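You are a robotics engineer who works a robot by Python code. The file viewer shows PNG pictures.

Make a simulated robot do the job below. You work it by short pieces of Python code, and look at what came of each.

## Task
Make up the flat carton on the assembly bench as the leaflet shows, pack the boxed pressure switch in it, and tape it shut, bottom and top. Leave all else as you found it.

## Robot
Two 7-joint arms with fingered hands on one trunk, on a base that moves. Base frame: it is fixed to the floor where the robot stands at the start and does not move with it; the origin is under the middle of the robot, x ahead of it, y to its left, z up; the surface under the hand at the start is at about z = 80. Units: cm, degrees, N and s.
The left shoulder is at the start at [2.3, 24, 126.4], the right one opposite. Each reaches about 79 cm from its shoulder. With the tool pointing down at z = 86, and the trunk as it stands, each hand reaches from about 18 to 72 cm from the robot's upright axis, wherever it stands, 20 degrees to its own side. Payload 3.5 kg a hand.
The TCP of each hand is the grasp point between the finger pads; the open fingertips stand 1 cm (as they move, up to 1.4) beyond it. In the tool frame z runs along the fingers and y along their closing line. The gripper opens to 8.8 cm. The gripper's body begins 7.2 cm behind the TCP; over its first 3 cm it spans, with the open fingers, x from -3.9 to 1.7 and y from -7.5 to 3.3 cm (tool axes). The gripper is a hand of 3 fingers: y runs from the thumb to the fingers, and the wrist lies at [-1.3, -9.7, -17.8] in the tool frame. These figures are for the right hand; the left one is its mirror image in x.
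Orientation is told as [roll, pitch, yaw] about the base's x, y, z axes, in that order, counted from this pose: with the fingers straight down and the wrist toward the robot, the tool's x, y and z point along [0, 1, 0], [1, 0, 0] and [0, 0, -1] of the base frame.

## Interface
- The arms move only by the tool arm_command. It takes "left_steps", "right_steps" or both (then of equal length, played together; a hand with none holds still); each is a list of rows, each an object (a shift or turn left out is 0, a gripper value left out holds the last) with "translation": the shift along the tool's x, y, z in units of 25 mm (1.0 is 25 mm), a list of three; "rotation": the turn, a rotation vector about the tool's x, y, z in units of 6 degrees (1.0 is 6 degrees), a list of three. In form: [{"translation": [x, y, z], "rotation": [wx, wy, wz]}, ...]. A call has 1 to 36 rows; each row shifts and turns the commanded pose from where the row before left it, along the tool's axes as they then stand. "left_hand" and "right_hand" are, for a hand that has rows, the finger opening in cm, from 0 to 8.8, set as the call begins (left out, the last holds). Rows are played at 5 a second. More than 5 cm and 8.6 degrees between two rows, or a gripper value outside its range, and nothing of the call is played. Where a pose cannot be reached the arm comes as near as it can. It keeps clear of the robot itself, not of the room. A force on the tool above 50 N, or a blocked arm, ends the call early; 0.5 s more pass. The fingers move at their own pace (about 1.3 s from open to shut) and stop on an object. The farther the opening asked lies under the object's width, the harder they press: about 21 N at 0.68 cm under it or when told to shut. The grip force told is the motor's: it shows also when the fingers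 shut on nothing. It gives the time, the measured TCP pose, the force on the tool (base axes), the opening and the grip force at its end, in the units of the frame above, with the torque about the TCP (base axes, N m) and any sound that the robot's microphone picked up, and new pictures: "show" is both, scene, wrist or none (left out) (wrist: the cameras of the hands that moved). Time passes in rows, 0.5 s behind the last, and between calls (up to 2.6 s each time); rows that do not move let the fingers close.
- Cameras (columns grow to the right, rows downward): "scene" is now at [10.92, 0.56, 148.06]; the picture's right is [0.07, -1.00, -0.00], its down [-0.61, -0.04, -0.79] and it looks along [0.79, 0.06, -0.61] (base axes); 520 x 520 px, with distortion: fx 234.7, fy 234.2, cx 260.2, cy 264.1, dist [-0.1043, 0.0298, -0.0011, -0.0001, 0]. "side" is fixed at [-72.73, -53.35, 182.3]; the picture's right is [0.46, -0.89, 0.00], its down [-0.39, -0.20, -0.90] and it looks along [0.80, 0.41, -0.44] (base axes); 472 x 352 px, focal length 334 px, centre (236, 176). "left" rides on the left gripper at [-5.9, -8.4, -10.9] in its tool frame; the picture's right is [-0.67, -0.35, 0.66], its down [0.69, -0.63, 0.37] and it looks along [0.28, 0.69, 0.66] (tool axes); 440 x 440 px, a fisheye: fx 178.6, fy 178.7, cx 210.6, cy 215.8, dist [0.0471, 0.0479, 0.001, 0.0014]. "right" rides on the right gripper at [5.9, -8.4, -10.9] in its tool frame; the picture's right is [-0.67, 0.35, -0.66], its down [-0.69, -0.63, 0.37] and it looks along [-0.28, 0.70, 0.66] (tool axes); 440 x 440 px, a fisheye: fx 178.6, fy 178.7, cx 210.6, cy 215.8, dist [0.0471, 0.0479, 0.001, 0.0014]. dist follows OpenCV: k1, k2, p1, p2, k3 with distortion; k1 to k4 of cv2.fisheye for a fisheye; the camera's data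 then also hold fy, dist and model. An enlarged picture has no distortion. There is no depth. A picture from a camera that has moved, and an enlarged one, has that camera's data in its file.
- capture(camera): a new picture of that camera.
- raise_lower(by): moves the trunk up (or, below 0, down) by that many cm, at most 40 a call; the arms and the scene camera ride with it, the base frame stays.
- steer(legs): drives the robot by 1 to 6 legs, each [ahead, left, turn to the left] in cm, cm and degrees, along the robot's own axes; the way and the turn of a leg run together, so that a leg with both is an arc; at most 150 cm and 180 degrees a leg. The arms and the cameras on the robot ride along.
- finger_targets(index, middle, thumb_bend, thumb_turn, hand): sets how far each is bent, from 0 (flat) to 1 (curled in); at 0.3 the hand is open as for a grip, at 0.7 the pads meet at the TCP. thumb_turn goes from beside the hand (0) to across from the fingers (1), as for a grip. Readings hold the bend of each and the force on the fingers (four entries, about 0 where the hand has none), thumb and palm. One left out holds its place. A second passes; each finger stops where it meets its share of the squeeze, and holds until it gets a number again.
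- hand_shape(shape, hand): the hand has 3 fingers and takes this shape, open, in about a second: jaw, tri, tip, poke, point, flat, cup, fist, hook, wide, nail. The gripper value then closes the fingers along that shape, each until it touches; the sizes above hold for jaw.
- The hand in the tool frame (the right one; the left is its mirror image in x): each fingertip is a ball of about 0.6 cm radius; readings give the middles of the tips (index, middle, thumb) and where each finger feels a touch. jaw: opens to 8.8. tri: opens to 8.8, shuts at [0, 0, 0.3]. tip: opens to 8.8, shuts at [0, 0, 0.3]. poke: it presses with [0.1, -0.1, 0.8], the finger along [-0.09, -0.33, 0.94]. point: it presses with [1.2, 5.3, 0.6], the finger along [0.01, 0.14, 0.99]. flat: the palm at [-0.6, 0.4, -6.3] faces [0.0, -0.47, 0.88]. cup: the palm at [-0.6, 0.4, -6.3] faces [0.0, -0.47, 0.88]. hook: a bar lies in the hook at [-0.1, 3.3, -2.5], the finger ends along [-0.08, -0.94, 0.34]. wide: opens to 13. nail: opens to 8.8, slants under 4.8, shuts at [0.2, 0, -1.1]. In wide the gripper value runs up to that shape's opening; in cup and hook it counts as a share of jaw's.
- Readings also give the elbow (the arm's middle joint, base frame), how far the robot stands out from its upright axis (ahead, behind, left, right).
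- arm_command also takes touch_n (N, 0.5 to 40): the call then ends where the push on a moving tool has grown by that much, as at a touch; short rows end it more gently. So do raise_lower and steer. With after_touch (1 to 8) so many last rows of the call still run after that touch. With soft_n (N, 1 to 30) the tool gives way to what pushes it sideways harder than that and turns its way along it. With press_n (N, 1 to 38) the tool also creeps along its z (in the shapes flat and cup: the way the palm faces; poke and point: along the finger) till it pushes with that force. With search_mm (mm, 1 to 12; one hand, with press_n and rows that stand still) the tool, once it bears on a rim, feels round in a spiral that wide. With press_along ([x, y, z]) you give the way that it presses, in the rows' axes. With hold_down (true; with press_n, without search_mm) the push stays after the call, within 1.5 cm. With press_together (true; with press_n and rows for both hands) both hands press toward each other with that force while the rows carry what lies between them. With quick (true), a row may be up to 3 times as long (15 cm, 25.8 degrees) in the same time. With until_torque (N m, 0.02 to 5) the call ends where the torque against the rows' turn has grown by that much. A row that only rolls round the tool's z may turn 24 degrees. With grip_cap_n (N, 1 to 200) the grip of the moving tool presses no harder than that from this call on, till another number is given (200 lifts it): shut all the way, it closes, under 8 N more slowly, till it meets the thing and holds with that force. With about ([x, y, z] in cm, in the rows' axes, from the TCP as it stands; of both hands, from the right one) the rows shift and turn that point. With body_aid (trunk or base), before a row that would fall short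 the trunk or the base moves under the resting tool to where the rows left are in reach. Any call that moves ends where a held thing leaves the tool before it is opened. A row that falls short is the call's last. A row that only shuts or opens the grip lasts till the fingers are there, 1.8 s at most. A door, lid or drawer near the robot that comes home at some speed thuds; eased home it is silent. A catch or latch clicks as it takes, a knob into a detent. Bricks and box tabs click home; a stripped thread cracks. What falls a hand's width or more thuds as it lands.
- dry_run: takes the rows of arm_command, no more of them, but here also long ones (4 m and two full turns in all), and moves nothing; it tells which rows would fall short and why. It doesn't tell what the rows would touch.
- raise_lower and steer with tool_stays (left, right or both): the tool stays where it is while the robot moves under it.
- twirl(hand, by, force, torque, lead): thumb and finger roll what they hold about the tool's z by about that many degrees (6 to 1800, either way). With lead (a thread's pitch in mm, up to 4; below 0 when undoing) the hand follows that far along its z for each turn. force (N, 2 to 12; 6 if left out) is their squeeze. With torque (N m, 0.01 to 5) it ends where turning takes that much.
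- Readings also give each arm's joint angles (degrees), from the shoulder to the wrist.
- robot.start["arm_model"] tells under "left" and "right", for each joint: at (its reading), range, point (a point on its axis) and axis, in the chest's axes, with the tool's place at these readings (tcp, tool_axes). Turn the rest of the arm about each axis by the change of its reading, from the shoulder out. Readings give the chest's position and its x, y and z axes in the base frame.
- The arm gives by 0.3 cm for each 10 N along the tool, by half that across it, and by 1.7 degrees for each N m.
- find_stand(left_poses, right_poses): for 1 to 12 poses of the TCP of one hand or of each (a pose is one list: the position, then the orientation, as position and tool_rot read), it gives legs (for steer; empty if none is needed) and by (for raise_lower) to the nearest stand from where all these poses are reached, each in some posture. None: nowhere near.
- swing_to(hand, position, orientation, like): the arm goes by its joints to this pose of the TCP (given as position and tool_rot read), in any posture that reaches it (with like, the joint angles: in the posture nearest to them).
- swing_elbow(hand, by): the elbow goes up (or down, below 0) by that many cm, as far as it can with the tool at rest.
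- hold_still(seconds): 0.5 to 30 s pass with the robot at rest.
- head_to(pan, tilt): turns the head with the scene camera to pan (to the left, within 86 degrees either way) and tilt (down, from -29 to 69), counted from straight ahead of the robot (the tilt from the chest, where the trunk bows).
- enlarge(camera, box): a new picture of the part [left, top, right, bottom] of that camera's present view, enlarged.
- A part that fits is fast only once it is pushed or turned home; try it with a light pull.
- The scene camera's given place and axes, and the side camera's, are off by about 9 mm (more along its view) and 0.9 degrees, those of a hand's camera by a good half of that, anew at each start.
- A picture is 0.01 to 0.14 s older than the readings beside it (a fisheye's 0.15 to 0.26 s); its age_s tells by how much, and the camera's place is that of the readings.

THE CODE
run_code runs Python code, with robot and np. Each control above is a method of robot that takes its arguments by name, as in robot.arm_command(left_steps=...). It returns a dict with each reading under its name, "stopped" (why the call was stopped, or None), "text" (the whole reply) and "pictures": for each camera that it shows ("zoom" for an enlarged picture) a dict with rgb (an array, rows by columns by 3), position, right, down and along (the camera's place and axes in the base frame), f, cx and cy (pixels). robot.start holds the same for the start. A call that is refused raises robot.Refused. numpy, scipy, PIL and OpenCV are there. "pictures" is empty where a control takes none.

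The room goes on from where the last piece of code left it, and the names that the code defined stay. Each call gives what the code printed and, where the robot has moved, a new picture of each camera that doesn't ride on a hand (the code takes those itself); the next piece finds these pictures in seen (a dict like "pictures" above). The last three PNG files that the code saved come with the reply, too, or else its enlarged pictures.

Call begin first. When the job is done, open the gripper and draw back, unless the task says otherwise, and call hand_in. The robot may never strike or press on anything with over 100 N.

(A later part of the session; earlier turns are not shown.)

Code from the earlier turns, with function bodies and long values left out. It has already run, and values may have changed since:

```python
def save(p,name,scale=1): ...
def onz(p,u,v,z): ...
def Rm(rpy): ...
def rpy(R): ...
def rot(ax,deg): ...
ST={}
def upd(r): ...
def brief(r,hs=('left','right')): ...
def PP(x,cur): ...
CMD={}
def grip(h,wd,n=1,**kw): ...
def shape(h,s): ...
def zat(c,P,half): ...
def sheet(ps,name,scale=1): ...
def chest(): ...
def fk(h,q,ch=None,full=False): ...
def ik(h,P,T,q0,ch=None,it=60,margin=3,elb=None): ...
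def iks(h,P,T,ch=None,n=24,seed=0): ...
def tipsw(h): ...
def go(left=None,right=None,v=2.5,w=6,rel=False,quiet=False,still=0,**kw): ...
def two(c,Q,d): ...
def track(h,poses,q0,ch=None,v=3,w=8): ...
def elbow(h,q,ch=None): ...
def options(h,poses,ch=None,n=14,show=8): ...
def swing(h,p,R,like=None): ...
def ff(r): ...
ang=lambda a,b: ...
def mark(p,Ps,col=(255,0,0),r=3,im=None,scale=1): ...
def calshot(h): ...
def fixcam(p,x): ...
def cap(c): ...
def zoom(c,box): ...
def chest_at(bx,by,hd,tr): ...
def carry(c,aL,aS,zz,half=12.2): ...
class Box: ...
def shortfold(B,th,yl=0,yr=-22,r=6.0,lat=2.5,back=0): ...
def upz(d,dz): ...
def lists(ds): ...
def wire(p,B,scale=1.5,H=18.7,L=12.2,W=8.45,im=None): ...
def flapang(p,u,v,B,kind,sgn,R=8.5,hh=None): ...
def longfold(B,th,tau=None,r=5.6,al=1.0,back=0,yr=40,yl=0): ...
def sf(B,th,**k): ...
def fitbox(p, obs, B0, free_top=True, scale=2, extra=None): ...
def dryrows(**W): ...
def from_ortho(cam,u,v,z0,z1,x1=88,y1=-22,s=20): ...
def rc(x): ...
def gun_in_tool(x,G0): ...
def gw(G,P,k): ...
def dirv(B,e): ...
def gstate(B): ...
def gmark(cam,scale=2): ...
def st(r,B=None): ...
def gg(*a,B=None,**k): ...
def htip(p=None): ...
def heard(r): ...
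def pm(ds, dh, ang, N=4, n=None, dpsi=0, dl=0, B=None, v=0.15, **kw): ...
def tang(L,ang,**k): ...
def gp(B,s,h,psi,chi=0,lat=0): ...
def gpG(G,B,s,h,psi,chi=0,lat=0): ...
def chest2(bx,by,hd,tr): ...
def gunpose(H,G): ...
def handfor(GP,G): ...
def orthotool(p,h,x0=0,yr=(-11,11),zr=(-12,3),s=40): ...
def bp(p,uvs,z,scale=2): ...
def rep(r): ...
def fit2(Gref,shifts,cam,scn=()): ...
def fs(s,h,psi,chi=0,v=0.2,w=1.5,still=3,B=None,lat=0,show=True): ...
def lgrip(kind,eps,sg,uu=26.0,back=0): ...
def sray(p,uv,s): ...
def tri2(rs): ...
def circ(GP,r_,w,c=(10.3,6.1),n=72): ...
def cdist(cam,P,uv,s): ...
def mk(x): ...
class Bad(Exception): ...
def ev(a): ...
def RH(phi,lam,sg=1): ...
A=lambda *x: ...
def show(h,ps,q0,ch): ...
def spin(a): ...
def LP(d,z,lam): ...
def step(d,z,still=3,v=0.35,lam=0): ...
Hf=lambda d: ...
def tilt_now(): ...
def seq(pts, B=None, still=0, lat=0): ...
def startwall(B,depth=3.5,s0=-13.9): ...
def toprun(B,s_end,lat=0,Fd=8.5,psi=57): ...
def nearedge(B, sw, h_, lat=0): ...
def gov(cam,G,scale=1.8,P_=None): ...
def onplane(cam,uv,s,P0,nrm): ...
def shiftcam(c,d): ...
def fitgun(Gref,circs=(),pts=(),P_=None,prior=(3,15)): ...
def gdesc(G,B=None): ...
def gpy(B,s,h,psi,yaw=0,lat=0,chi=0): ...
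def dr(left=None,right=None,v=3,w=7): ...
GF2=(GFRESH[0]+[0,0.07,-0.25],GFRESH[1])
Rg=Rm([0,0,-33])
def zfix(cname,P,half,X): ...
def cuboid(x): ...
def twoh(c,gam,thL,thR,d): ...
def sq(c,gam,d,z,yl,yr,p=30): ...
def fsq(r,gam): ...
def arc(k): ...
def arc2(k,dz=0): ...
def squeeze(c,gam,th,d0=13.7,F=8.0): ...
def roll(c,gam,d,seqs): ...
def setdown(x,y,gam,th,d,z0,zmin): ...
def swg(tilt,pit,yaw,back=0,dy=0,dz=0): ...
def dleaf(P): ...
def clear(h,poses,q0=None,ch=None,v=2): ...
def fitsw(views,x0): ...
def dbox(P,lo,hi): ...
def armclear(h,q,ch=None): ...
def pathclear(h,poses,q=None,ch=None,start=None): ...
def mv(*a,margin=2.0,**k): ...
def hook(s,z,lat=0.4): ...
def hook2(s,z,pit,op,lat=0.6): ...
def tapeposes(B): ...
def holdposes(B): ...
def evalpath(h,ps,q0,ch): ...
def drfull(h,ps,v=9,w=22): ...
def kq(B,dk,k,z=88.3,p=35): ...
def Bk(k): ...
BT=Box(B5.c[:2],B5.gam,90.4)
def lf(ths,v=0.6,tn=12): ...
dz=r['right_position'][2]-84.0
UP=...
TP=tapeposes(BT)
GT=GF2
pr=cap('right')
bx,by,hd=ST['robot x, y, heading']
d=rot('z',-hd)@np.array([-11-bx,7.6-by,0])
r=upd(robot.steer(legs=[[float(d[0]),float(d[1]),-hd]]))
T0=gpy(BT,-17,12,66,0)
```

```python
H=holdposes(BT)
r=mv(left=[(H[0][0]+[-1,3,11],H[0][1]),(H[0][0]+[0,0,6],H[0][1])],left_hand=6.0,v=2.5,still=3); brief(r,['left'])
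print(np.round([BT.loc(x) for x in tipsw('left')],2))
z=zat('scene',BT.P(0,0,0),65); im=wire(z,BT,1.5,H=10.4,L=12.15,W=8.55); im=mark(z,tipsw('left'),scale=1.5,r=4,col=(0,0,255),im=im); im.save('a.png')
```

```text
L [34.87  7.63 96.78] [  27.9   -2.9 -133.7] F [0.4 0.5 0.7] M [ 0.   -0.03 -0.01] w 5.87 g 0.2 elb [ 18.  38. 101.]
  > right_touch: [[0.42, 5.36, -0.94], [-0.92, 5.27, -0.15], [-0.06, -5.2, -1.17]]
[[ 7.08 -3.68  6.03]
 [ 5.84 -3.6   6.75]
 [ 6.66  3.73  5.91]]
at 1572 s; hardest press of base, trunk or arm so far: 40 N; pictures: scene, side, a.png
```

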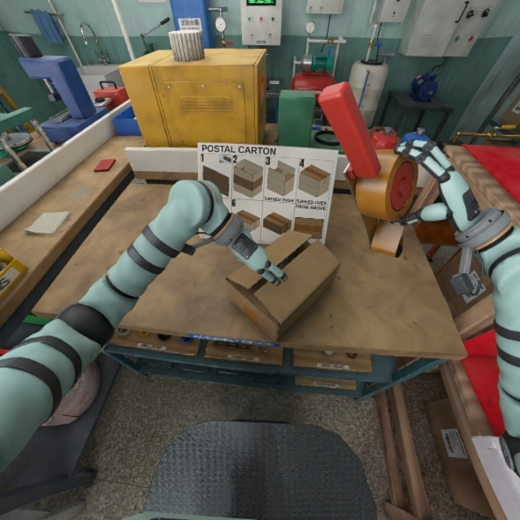

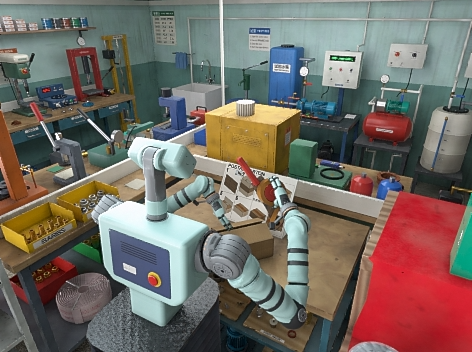

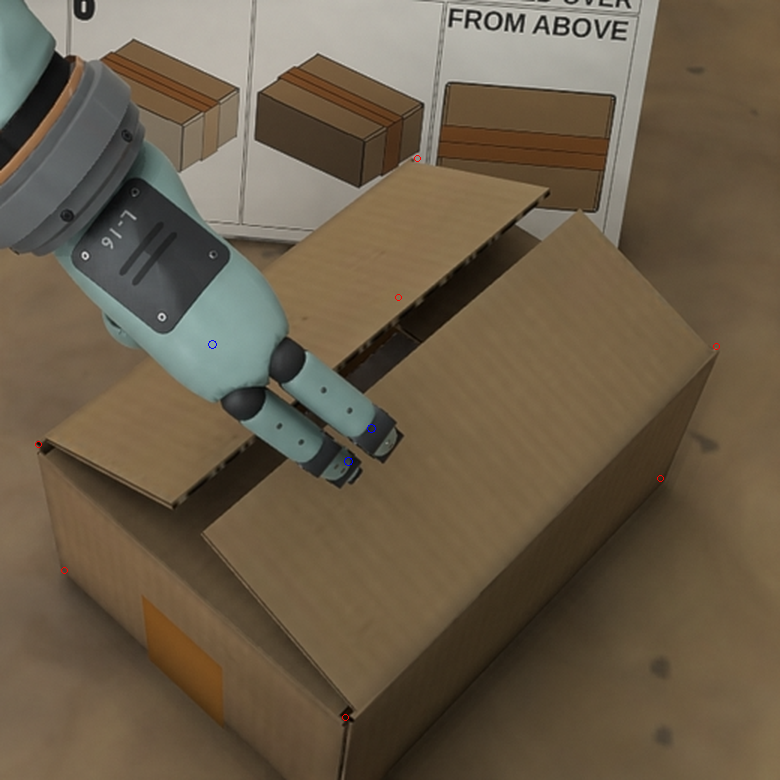

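```python
r=mv(left=(BT.P(7,0,1.8),H[0][1]),v=0.6,touch_n=16,still=2)
def lst(r):
    F=np.array(r.get('left_mean force',r['left_force'])); print('L F',np.round([F@BT.t,F@BT.n,F[2]],1),'tips',np.round([BT.loc(x) for x in tipsw('left')],2).tolist(),r['left_finger forces'],r['left_gripper_width']); return F[2]
lst(r)
for h_ in (1.3,1.0,0.75,0.55,0.35):
    r=mv(left=(BT.P(7,0,h_),H[0][1]),v=0.4,still=3,rel=True)
    if lst(r)>14: break
z=zat('scene',BT.P(0,0,0),65); im=wire(z,BT,1.5,H=10.4,L=12.15,W=8.55); im.save('a.png')
save(cap('left'),'b.png',1.8)
```

```text
L F [0.1 0.  6.2] tips [[7.25, -3.61, 1.72], [6.04, -3.6, 2.34], [6.69, 3.61, 1.72]] [2.6, 0.1, 0.1, 0.0, 2.9, 0.0] 6.05
L F [-0.7 -0.5  7. ] tips [[7.29, -3.15, 1.07], [6.12, -3.14, 1.76], [6.66, 3.07, 1.1]] [3.3, 0.0, 0.0, 0.0, 3.4, 0.1] 5.26
L F [-0.6  0.5  7. ] tips [[7.18, -3.38, 1.0], [6.04, -3.57, 1.69], [6.67, 3.17, 1.02]] [3.8, 0.0, 0.1, 0.1, 3.0, 0.0] 5.61
L F [0.5 0.  8.6] tips [[7.23, -3.35, 0.81], [6.05, -3.47, 1.47], [6.68, 3.27, 0.8]] [3.9, 0.0, 0.0, 0.0, 4.6, 0.1] 5.62
L F [ 0.5  0.5 11.9] tips [[7.33, -3.39, 0.8], [6.15, -3.51, 1.45], [6.66, 3.27, 0.82]] [7.0, 0.1, 0.0, 0.1, 5.0, 0.0] 5.62
L F [ 1.3  0.8 16.6] tips [[7.26, -3.38, 0.82], [6.2, -3.52, 1.42], [6.71, 3.26, 0.79]] [10.0, 0.1, 0.0, 0.0, 7.5, 0.0] 5.61
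at 1580 s; hardest press of base, trunk or arm so far: 40 N; pictures: scene, side, a.png, b.png
```

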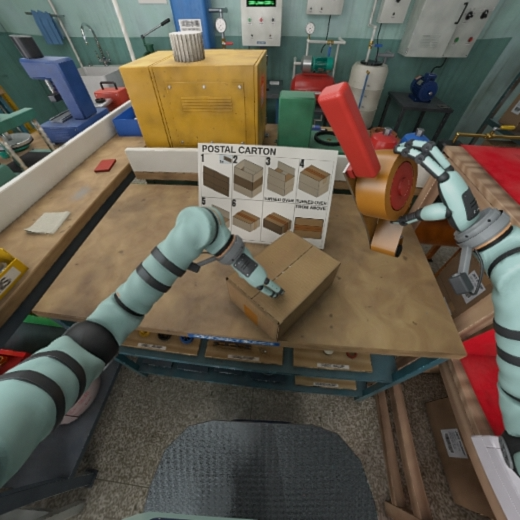

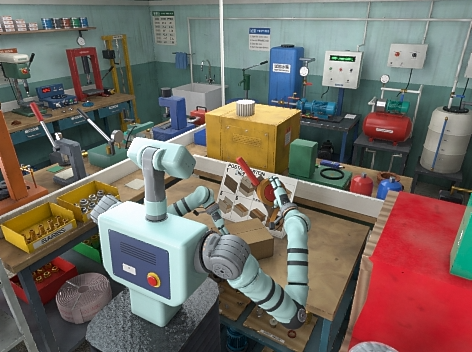

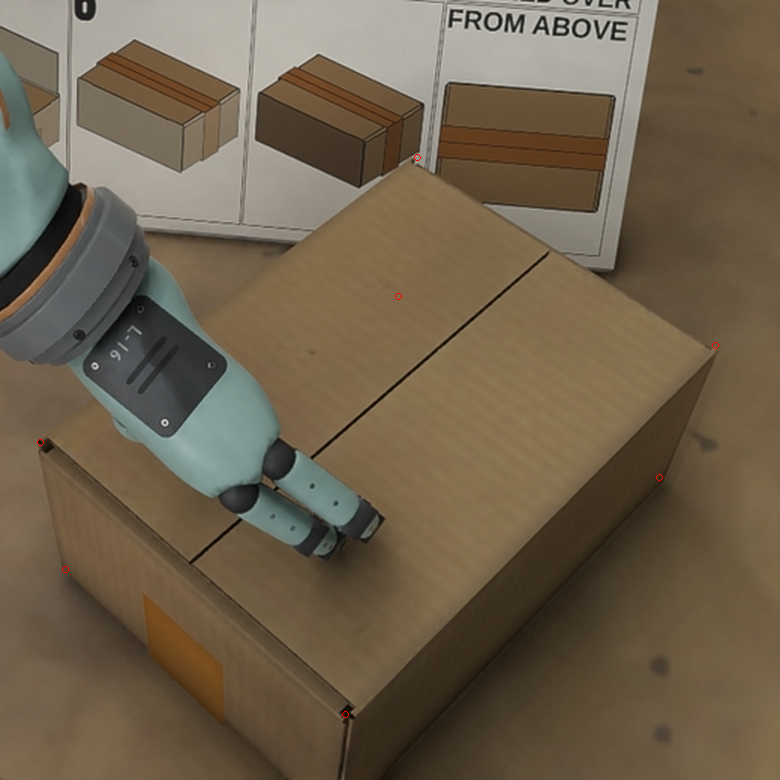

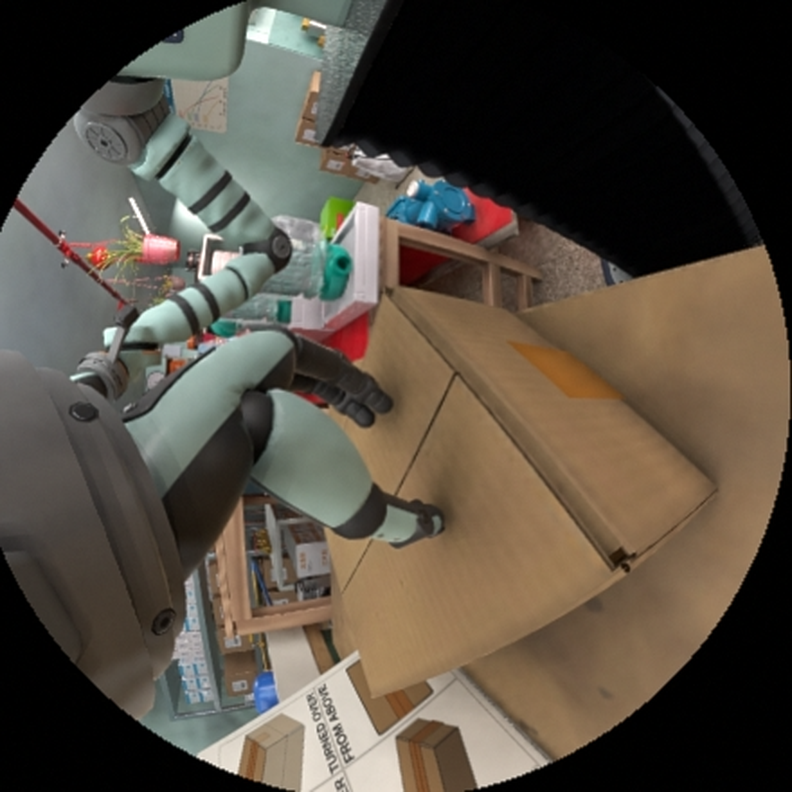

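```python
r=mv(right=[T0,gpy(BT,-14.5,2.5,66,0)],v=2,w=5,still=1); brief(r); rep(r)
z=zat('scene',BT.P(-12,0,8),60); gov(z,GT,1.6).save('a.png')
pr=cap('right'); gov(pr,GT).save('b.png'); pl=cap('left'); gov(pl,GT).save('c.png')
```

```text
L [34.57  7.83 91.45] [  28.2   -2.4 -133.8] F [ 0.1  0.8 16.3] M [-0.08  0.01  0.04] w 5.61 g 0.4 elb [16. 38. 98.]
R [ 50.66  -8.37 104.73] [ 90.4 -82.5 -43. ] F [ 0.1 -0.5 -4.2] M [-0.08  0.05 -0.04] w 10.5 g 21.1 elb [ 11. -17.  93.]
  > left_touch: [[-0.68, 3.61, 0.92], -, [0.07, -3.75, 1.03]]
  > right_touch: [[0.41, 5.35, -0.75], [-0.84, 5.23, -0.14], [0.02, -5.34, -1.22]]
w 10.5 [9.5, 6.5, 0.0, 0.1, 19.2, 0.0] tips [[0.51, 5.72, -0.29], [-0.91, 5.63, -0.06], [0.03, -5.78, -0.3]] touch [[0.41, 5.35, -0.75], [-0.84, 5.23, -0.14], [0.02, -5.34, -1.22]] F [0.1, -0.5, -4.2] [50.66, -8.37, 104.73]
at 1583 s; hardest press of base, trunk or arm so far: 40 N; pictures: scene, side, a.png, b.png, c.png
```

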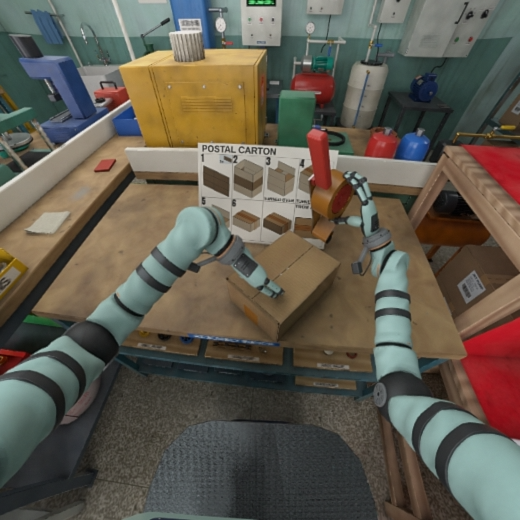

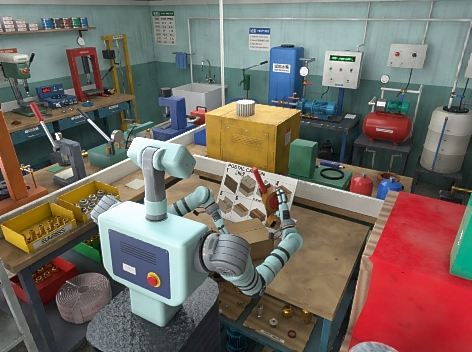

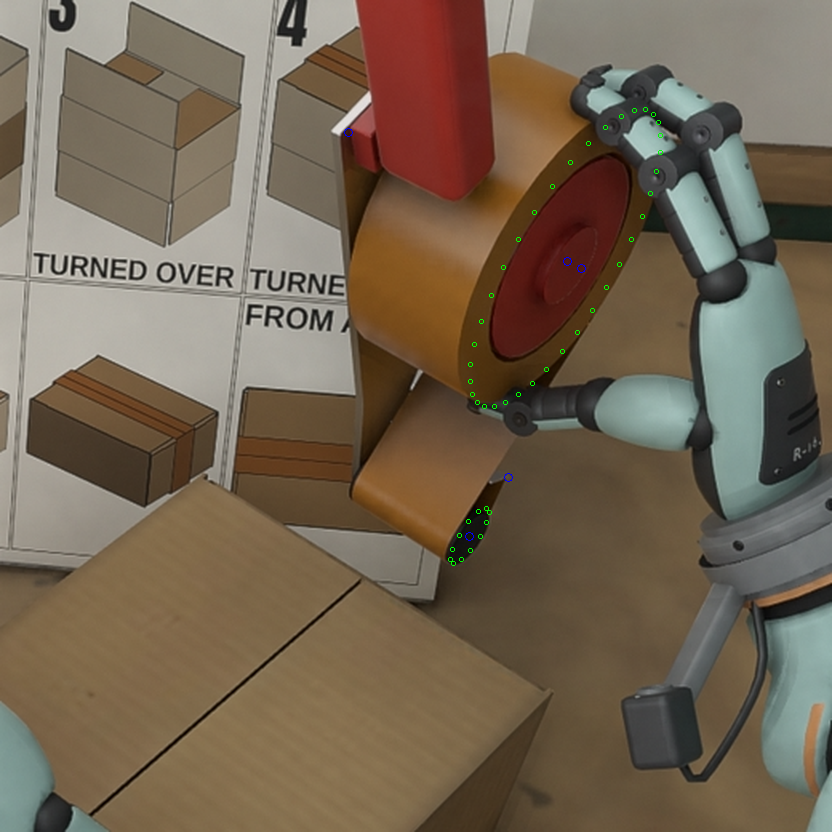

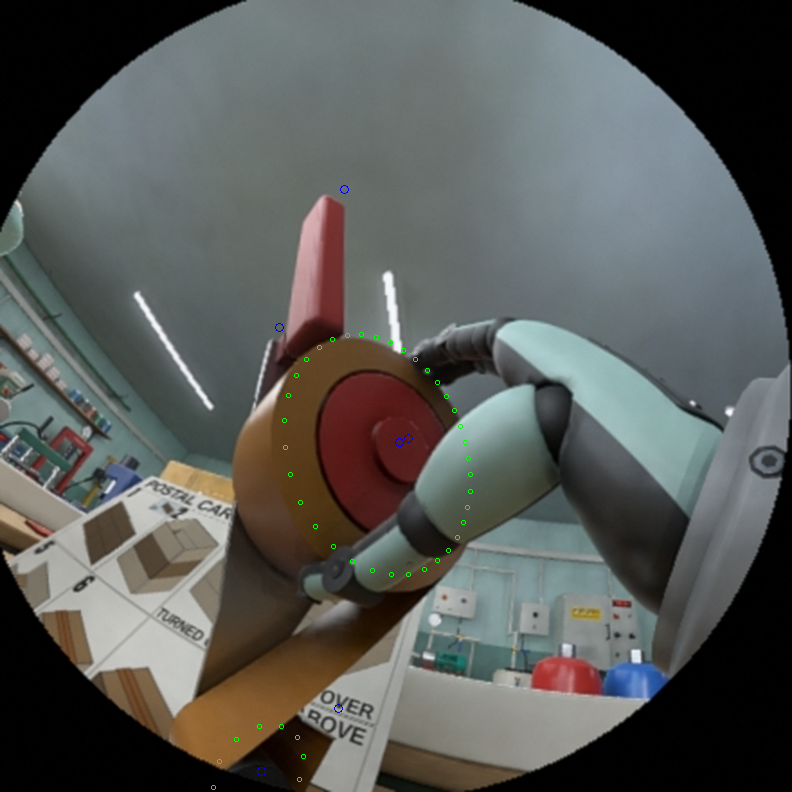

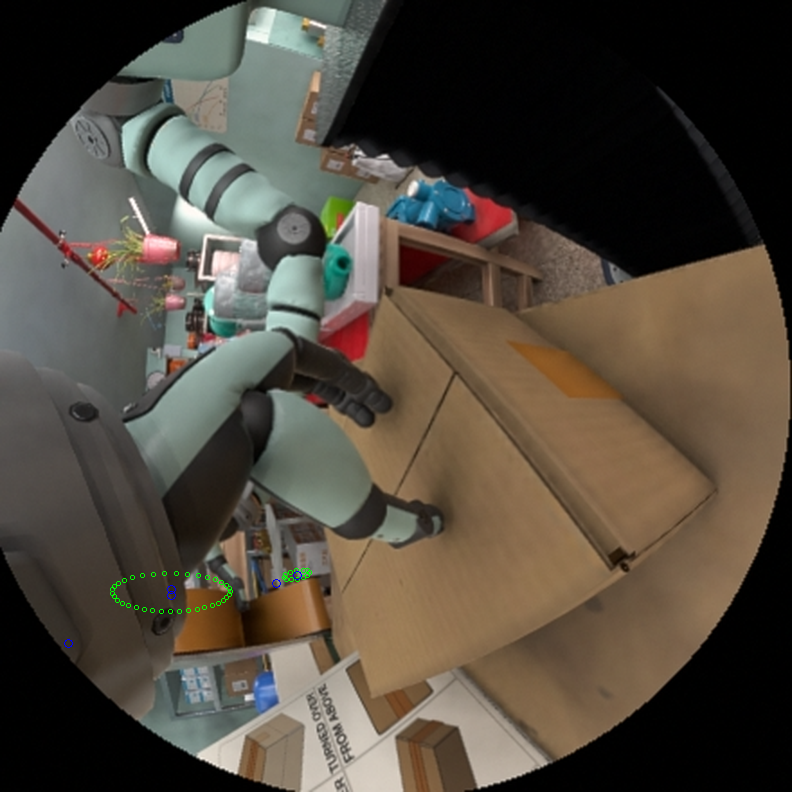

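```python
G1=fitgun(GF2,pts=[(z,'roller',np.array([470,537]),1.6,2),(z,'knob',np.array([575,265]),1.6,2),(z,'btip',np.array([506,479]),1.6,3),(z,'plate',np.array([334,131]),1.6,4),
   (pr,'knob',np.array([403+2,449-12]),1.8,5),(pr,'hend',np.array([330+1,200+11]),1.8,6)],prior=(0.7,5))
gdesc(GF2); gdesc(G1)
for k,(u,v) in {'sf':(360,580),'fl':(206,477),'fr':(551,691),'seam':(92,812)}.items():
    print(k,np.round(BT.loc(onz(z,(u+.5)/1.6-.5,(v+.5)/1.6-.5,90.4)),2))
gov(z,G1,1.6).save('a.png')
```

```text
dx [-0.08 -0.09 -0.03 -1.03 -2.39  0.05] res [ 0.   0.1 -0.7  0.3  1.  -0.2  0.  -0.9 -0.3  0.8  0.8 -1.7]
roller [-14.37  -0.04   2.47] ends [-14.36  -2.69   2.49] [-14.37   2.61   2.45] psi 66.1 w(t,n,z) [-0.    1.   -0.01] roll in tool [-0.1   0.04  1.07] w in tool [-0.01 -0.01  1.  ]
roller [-14.44  -0.08   2.37] ends [-14.34  -2.72   2.47] [-14.53   2.57   2.27] psi 66.2 w(t,n,z) [-0.04  1.   -0.04] roll in tool [-0.2  -0.06  1.36] w in tool [-0.04 -0.03  1.  ]
sf [-11.57   0.08   0.  ]
fl [-11.82   8.54   0.  ]
fr [-12.    -8.72   0.  ]
seam [4.64 0.04 0.  ]
at 1583 s; hardest press of base, trunk or arm so far: 40 N; pictures: a.png
```

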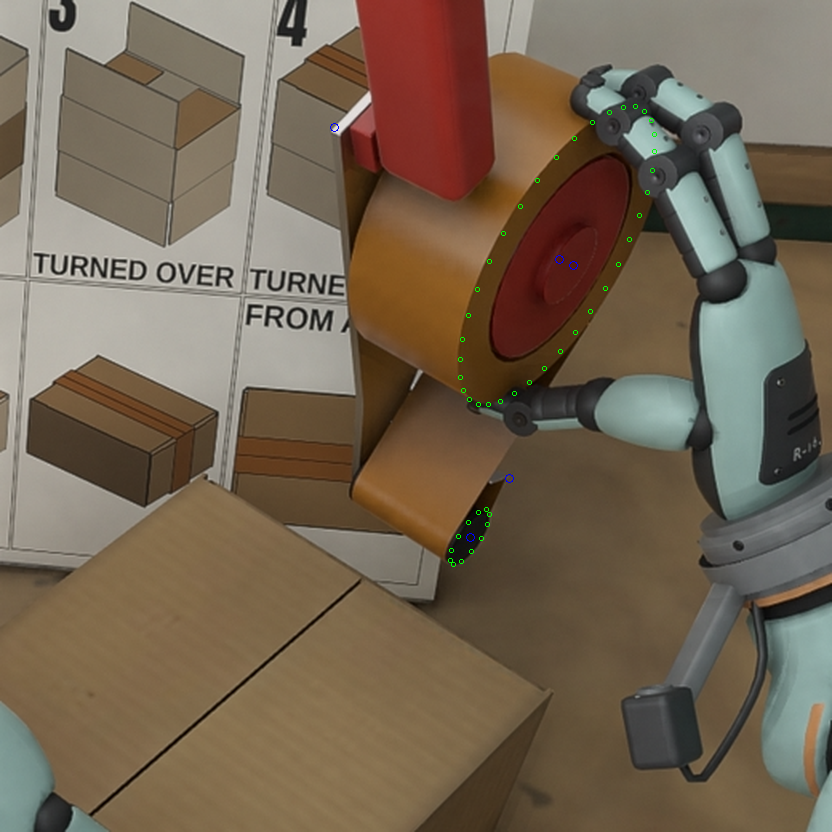

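```python
GT=G1; B=BT; depth=3.6
CMD.pop('right',None)
r=seq([(-15,0,66,3),(-14.5,-depth,71,6)],B,still=2); s_=-13.9; started=False
while True:
    r=seq([(s_,-depth,71,1)],B,still=3); f=-r['f'][0]
    if 'rip' in heard(r): started=True; break
    if f>3.6: break
    if s_>-12.2: print('no wall'); break
    s_+=0.3 if f<0.5 else float(np.clip((3.9-f)/6.5,0.1,0.4))
print(s_,started); lst(r)
z=zat('scene',BT.P(-12,0,4),50); gov(z,GT,1.6).save('a.png'); pr=cap('right'); gov(pr,GT).save('b.png')
```

```text
seq -> (-14.5, -3.6, 71) at [-14.45   0.06  -3.44  71.09] Ft,n,z [ 0.3 -0.1  0.1] w 10.49 th [0.0, -5.21, -1.19] 
seq -> (-13.9, -3.6, 71) at [-13.89   0.33  -3.54  70.99] Ft,n,z [ 0.1 -0.1  0.2] w 10.51 th [-0.09, -5.22, -1.26] 
seq -> (-13.6, -3.6, 71) at [-13.6    0.07  -3.68  70.99] Ft,n,z [0.1 0.2 0.2] w 10.51 th [0.01, -5.27, -1.19] 
seq -> (-13.299999999999999, -3.6, 71) at [-13.26   0.12  -3.59  70.89] Ft,n,z [-0.9 -0.   0.4] w 10.51 th [-0.14, -5.16, -1.19] 
seq -> (-12.899999999999999, -3.6, 71) at [-13.12   0.31  -3.55  70.77] Ft,n,z [-1.7  0.2  0.8] w 10.52 th [-0.22, -5.21, -1.19] 
seq -> (-12.567992502154826, -3.6, 71) at [-12.89   0.11  -3.57  70.28] Ft,n,z [-3.8  0.1  0.3] w 10.59 th [-0.25, -5.24, -1.17] 
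-12.567992502154826 False
L F [ 1.9  0.7 17.2] tips [[7.26, -3.37, 0.8], [6.2, -3.5, 1.4], [6.57, 3.2, 0.7]] [9.7, 0.0, 0.0, 0.0, 7.4, 0.0] 5.62
at 1591 s; hardest press of base, trunk or arm so far: 40 N; pictures: scene, side, a.png, b.png
```

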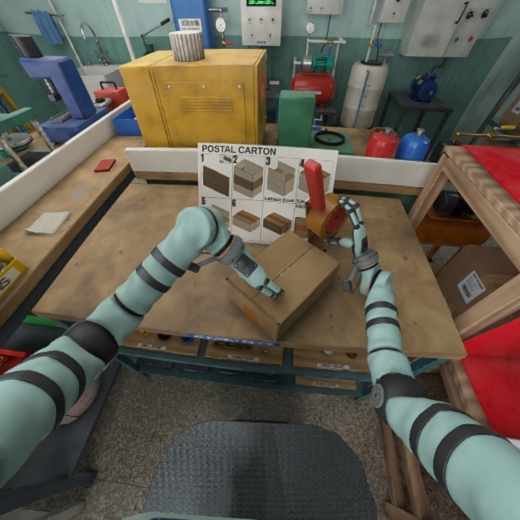

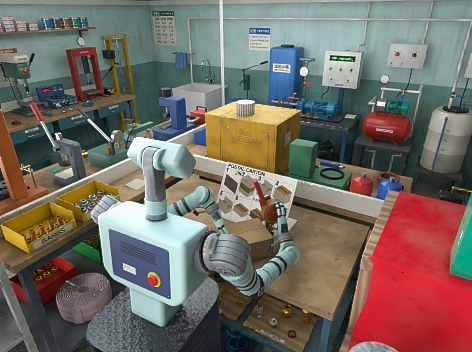

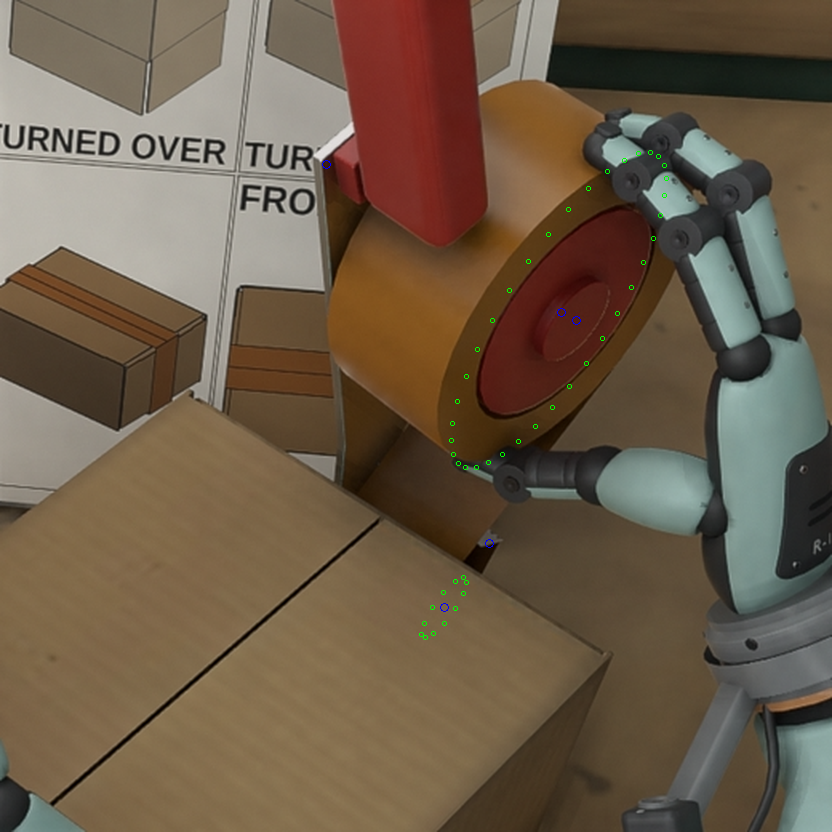

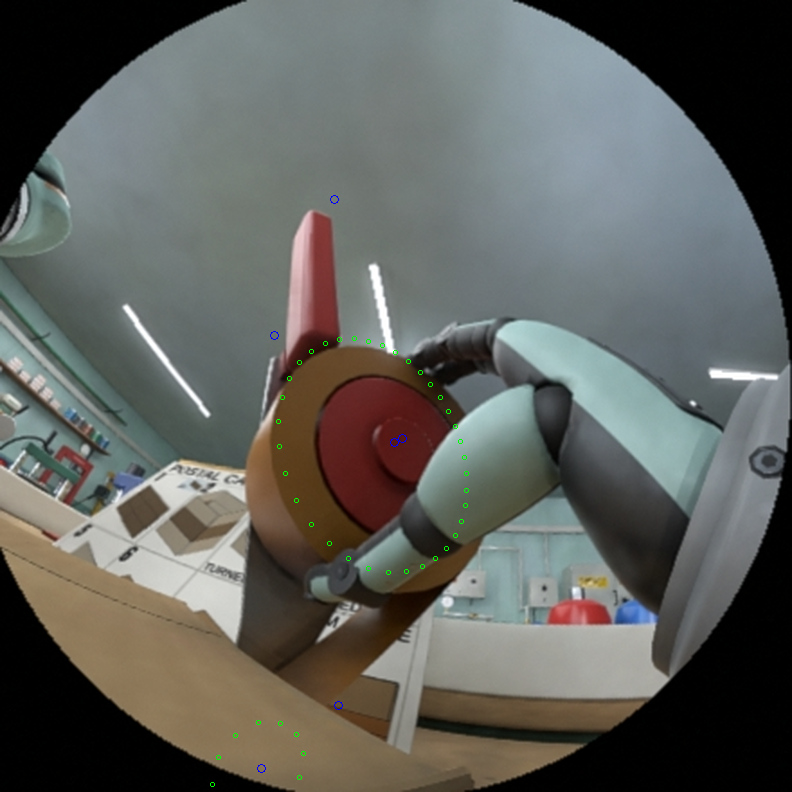

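```python
for i in range(2):
    s_+=0.13; r=seq([(s_,-depth,71,1)],B,still=3)
    if 'rip' in heard(r): started=True; break
print(s_,started, r['right_moment'])
print(r['text'][-600:])
```

```text
seq -> (-12.437992502154826, -3.6, 71) at [-12.81   0.1   -3.57  70.17] Ft,n,z [-4.6  0.1  0.8] w 10.58 th [-0.2, -5.24, -1.28] heard: rip
-12.437992502154826 True [-0.37, -0.36, 0.01]
 5.31, -0.78], [-0.97, 5.33, -0.07], [-0.2, -5.24, -1.28]]
right_joint angles: [33.8, 0.4, 22.6, 60.4, 150.2, -74.7, -84.3]
right_elbow: [9.87, -16.16, 93.26]
right joints allow a turn about the tool's z of: [100.0, -160.0]
trunk travel left (down, up): [-26.4, 19.1]
robot x, y, heading: [-10.88, 7.55, -0.2]
stands out: [63.4, 25.7, 37.7, 33.5]
chest position: [-10.95, 7.58, 118.77]
chest axes: [[0.9951, -0.0059, -0.0991], [0.0059, 1.0, 0.0004], [0.0991, -0.001, 0.9951]]
head pan, tilt: [2.9, 45.0]
heard: rip
hardest press of base, trunk or arm so far: 40 N
stops so far: 3, the hardest at 53 N
at 1592 s; hardest press of base, trunk or arm so far: 40 N; pictures: scene, side
```

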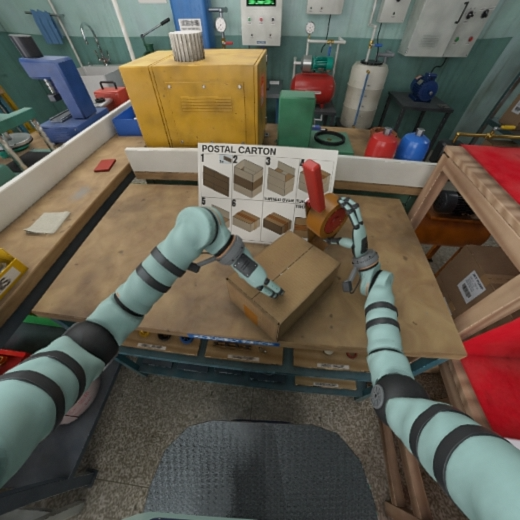

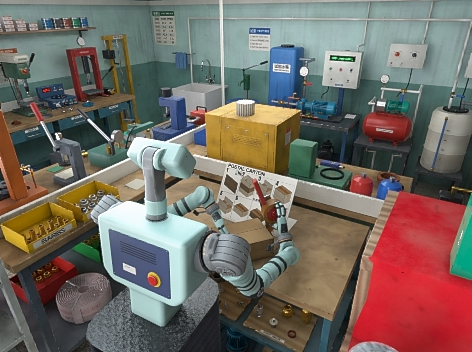

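```python
sw=s_
r=seq([(sw+0.15,-depth+1.2,68,2)],B,still=1)
r=seq([(sw+0.25,-1.4,65,2)],B,still=1)
r=seq([(sw+0.3,-0.4,62,2)],B,still=1)
r=seq([(sw-0.3,0.4,60,2),(sw-0.1,1.15,59,1),(sw+0.45,1.65,58,1),(sw+1.35,1.65,57,2)],B,still=1)
s_=sw+1.35; h_=1.3
for i in range(7):
    r=seq([(s_,h_,57,1)],B,still=2); f=r['f'][1]
    if f>5.5 or 'snap' in heard(r): break
    h_-=0.25 if f<1 else float(np.clip((7-f)/28,0.08,0.2))
lst(r)
z=zat('scene',BT.P(-10,0,6),50); gov(z,GT,1.6).save('a.png'); pr=cap('right'); gov(pr,GT).save('b.png')
```

```text
seq -> (-12.287992502154825, -2.4000000000000004, 68) at [-12.61   0.15  -2.31  67.05] Ft,n,z [-3.4 -1.1 -0.5] w 10.58 th [-0.1, -5.3, -1.12] 
seq -> (-12.187992502154826, -1.4, 65) at [-12.58   0.28  -1.36  64.02] Ft,n,z [-3.5 -0.4  0.5] w 10.57 th [-0.12, -5.18, -1.07] heard: rip
seq -> (-12.137992502154825, -0.4, 62) at [-12.54   0.17  -0.47  61.16] Ft,n,z [-3.9 -0.1  0.8] w 10.56 th [-0.08, -5.18, -1.05] 
seq -> (-11.087992502154826, 1.65, 57) at [-11.16   0.35   1.72  56.86] Ft,n,z [-0.2 -0.8  0.1] w 10.42 th [0.03, -5.22, -0.98] 
seq -> (-11.087992502154826, 1.3, 57) at [-11.14   0.32   1.41  56.89] Ft,n,z [ 0.1 -0.3 -0.1] w 10.43 th [0.0, -5.23, -1.02] 
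seq -> (-11.087992502154826, 1.05, 57) at [-11.24   0.14   1.1   56.75] Ft,n,z [-0.5  0.3  2.1] w 10.43 th [0.0, -5.11, -0.95] 
seq -> (-11.087992502154826, 0.8739285714285715, 57) at [-11.21   0.14   0.97  56.47] Ft,n,z [-0.9  0.5  2.6] w 10.44 th [-0.17, -5.09, -1.0] 
seq -> (-11.087992502154826, 0.7153571428571429, 57) at [-11.41   0.29   0.76  56.22] Ft,n,z [-2.   0.2  3. ] w 10.45 th [-0.24, -5.12, -0.99] 
seq -> (-11.087992502154826, 0.5735714285714286, 57) at [-11.5    0.15   0.66  56.18] Ft,n,z [-2.6  0.2  3. ] w 10.43 th [-0.12, -5.1, -0.95] heard: rip
seq -> (-11.087992502154826, 0.4296428571428572, 57) at [-11.27   0.25   0.57  55.95] Ft,n,z [-3.3  0.2  3.8] w 10.45 th [-0.25, -5.14, -0.96] 
seq -> (-11.087992502154826, 0.3164285714285715, 57) at [-11.47   0.15   0.63  55.81] Ft,n,z [-3.8  0.1  6.1] w 10.47 th [-0.26, -5.14, -0.96] 
L F [ 0.8  0.7 16.2] tips [[7.26, -3.37, 0.8], [6.2, -3.5, 1.41], [6.62, 3.17, 0.77]] [9.7, 0.0, 0.0, 0.1, 6.9, 0.0] 5.64
at 1601 s; hardest press of base, trunk or arm so far: 40 N; pictures: scene, side, a.png, b.png
```

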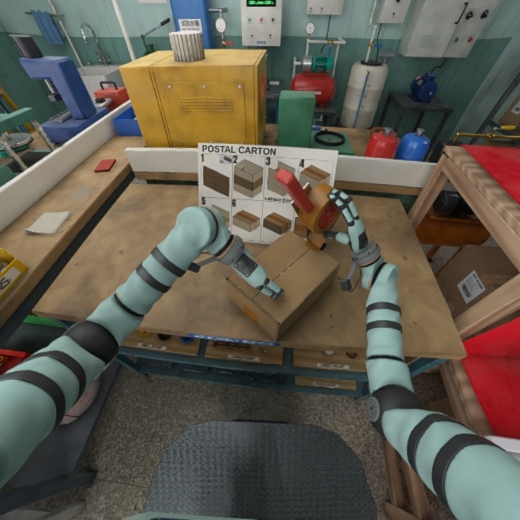

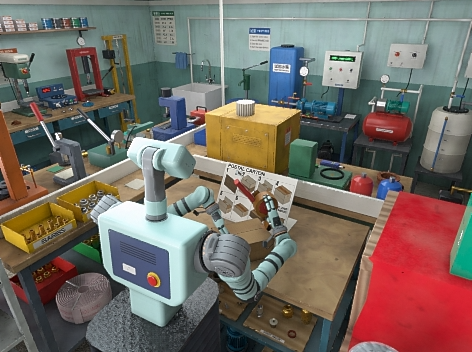

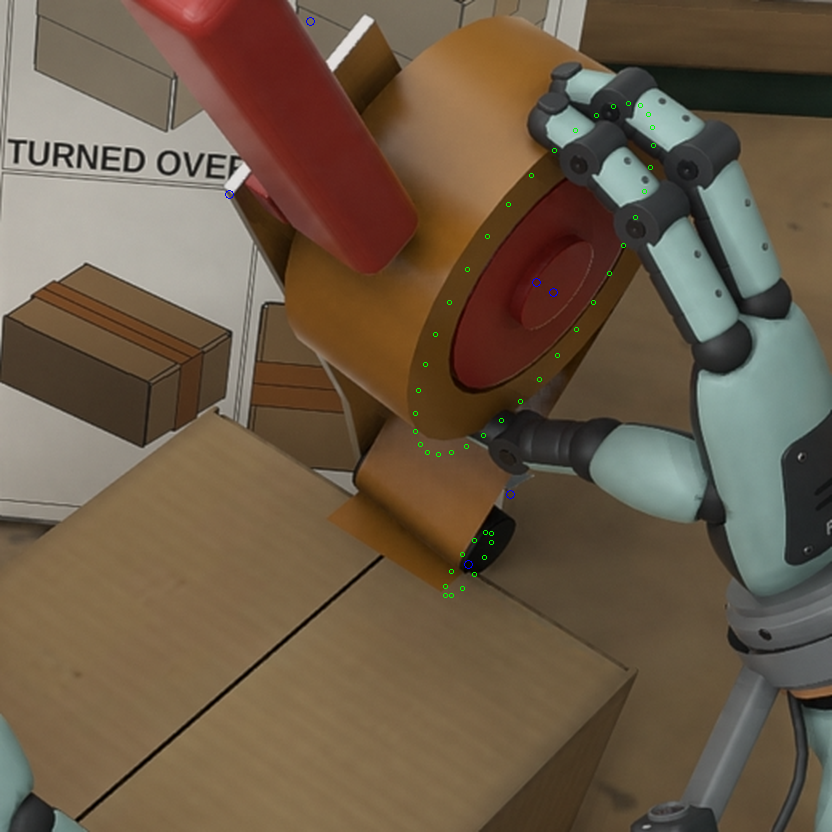

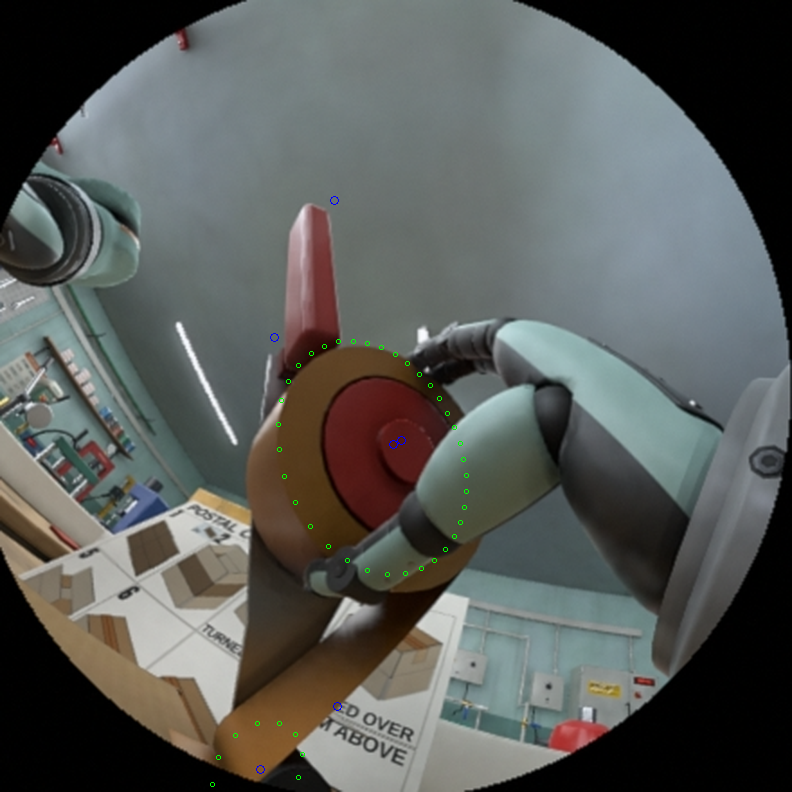

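```python
r=seq([(-11.0,0.9,57,1),(-10.6,1.35,57,1),(-9.9,1.4,57,2)],B,still=2)
s_=-9.9; h_=1.1
for i in range(7):
    r=seq([(s_,h_,57,1)],B,still=2); f=r['f'][1]
    if f>6 or 'snap' in heard(r): break
    h_-=0.25 if f<1 else float(np.clip((7.5-f)/28,0.08,0.2))
z=zat('scene',BT.P(-9,0,6),50); gov(z,GT,1.6).save('a.png'); pr=cap('right'); gov(pr,GT).save('b.png')
```

```text
seq -> (-9.9, 1.4, 57) at [-9.91  0.18  1.32 56.81] Ft,n,z [0.2 0.5 0.2] w 10.37 th [0.03, -5.17, -1.11] 
seq -> (-9.9, 1.1, 57) at [-9.99  0.21  1.24 56.69] Ft,n,z [ 0.2 -0.1  1.5] w 10.46 th [-0.04, -5.09, -1.08] 
seq -> (-9.9, 0.9000000000000001, 57) at [-9.84  0.16  1.15 56.68] Ft,n,z [ 0.9 -0.1  6. ] w 10.49 th [-0.14, -5.03, -1.09]
at 1604 s; hardest press of base, trunk or arm so far: 40 N; pictures: scene, side, a.png, b.png
```

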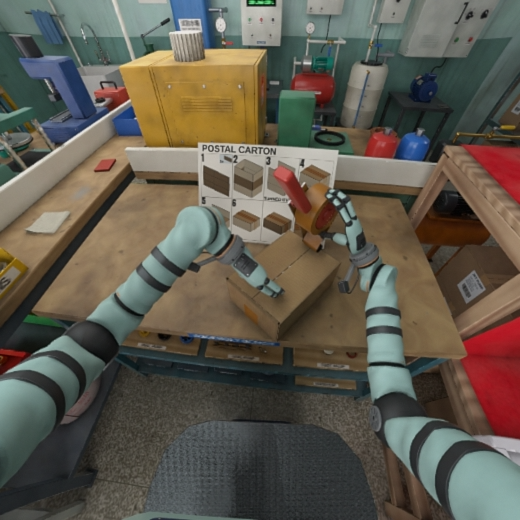

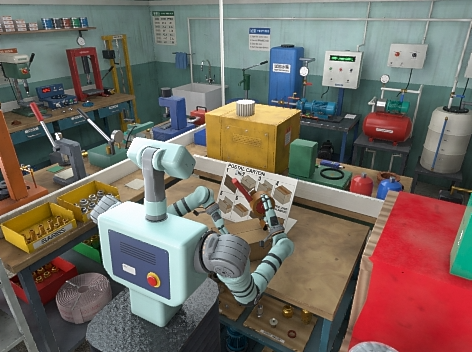

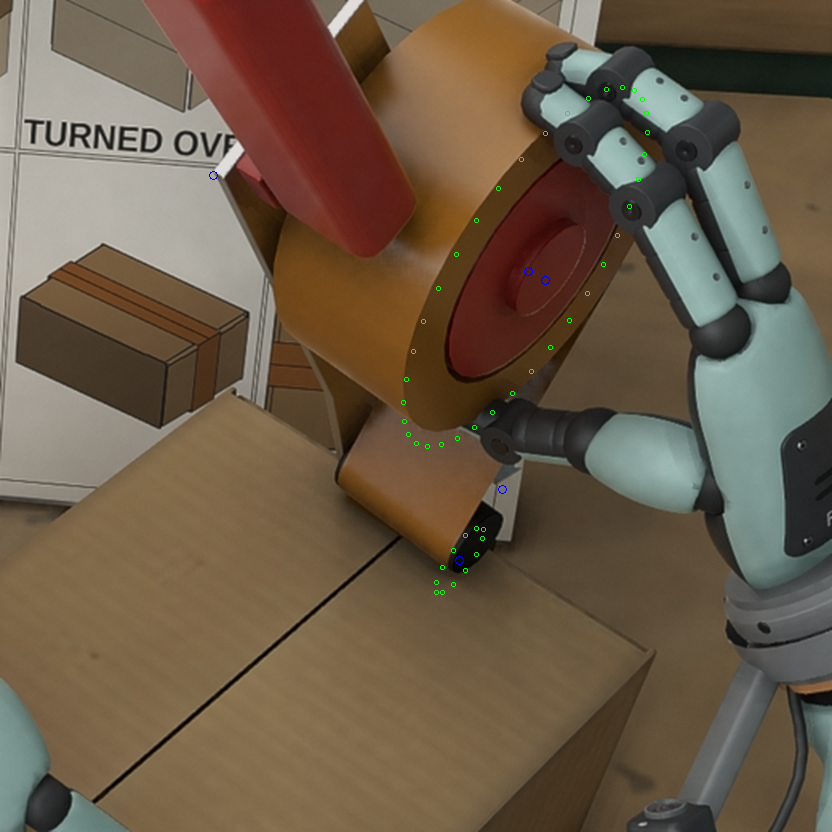

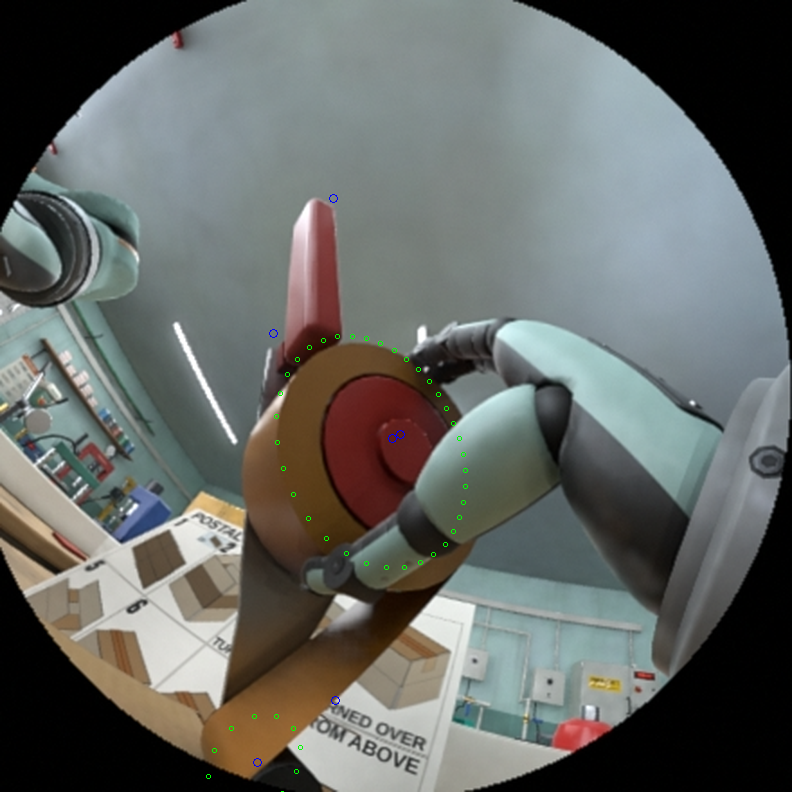

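```python
def run2(s_,h_,s_end,lat=0,Fd=8.0,psi=57,step=2.0):
    while s_<s_end-0.01:
        s_=min(s_+step,s_end)
        r=seq([(s_,h_,psi,4)],B,still=2,lat=lat); f=r['f'][1]
        if 'snap' in heard(r): raise Bad('snap')
        h_-=float(np.clip((Fd-f)/35,-0.12,0.2))
        if f<4.5: r=seq([(s_,h_,psi,1)],B,still=2,lat=lat)
    return s_,h_,r
h_=0.83
s_,h_,r=run2(s_,h_,-2.0); lst(r); print(s_,h_)
z=zat('scene',BT.P(-3,0,6),55); gov(z,GT,1.6).save('a.png'); pr=cap('right'); gov(pr,GT).save('b.png'); save(cap('left'),'c.png',1.8)
```

```text
seq -> (-7.9, 0.83, 57) at [-8.05  0.19  1.09 56.23] Ft,n,z [-0.5  0.3  7.5] w 10.46 th [-0.2, -5.02, -1.03] heard: rip
seq -> (-5.9, 0.8168571428571428, 57) at [-6.03  0.18  1.15 56.28] Ft,n,z [-0.9  0.1  7.6] w 10.41 th [0.05, -5.01, -0.99] heard: rip
seq -> (-3.9000000000000004, 0.8068571428571428, 57) at [-3.92  0.18  1.09 56.21] Ft,n,z [-1.2 -0.   8.4] w 10.41 th [-0.05, -5.01, -0.98] heard: rip
seq -> (-2.0, 0.8168571428571428, 57) at [-2.13  0.12  1.01 56.22] Ft,n,z [-0.9 -0.   7.6] w 10.42 th [-0.03, -4.98, -0.98] heard: rip
L F [-0.1  0.7 15.6] tips [[7.39, -3.38, 0.68], [6.26, -3.46, 1.3], [6.67, 3.22, 0.65]] [9.5, 0.1, 0.0, 0.0, 6.3, 0.1] 5.65
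-2.0 0.8042857142857143
at 1609 s; hardest press of base, trunk or arm so far: 40 N; pictures: scene, side, a.png, b.png, c.png
```

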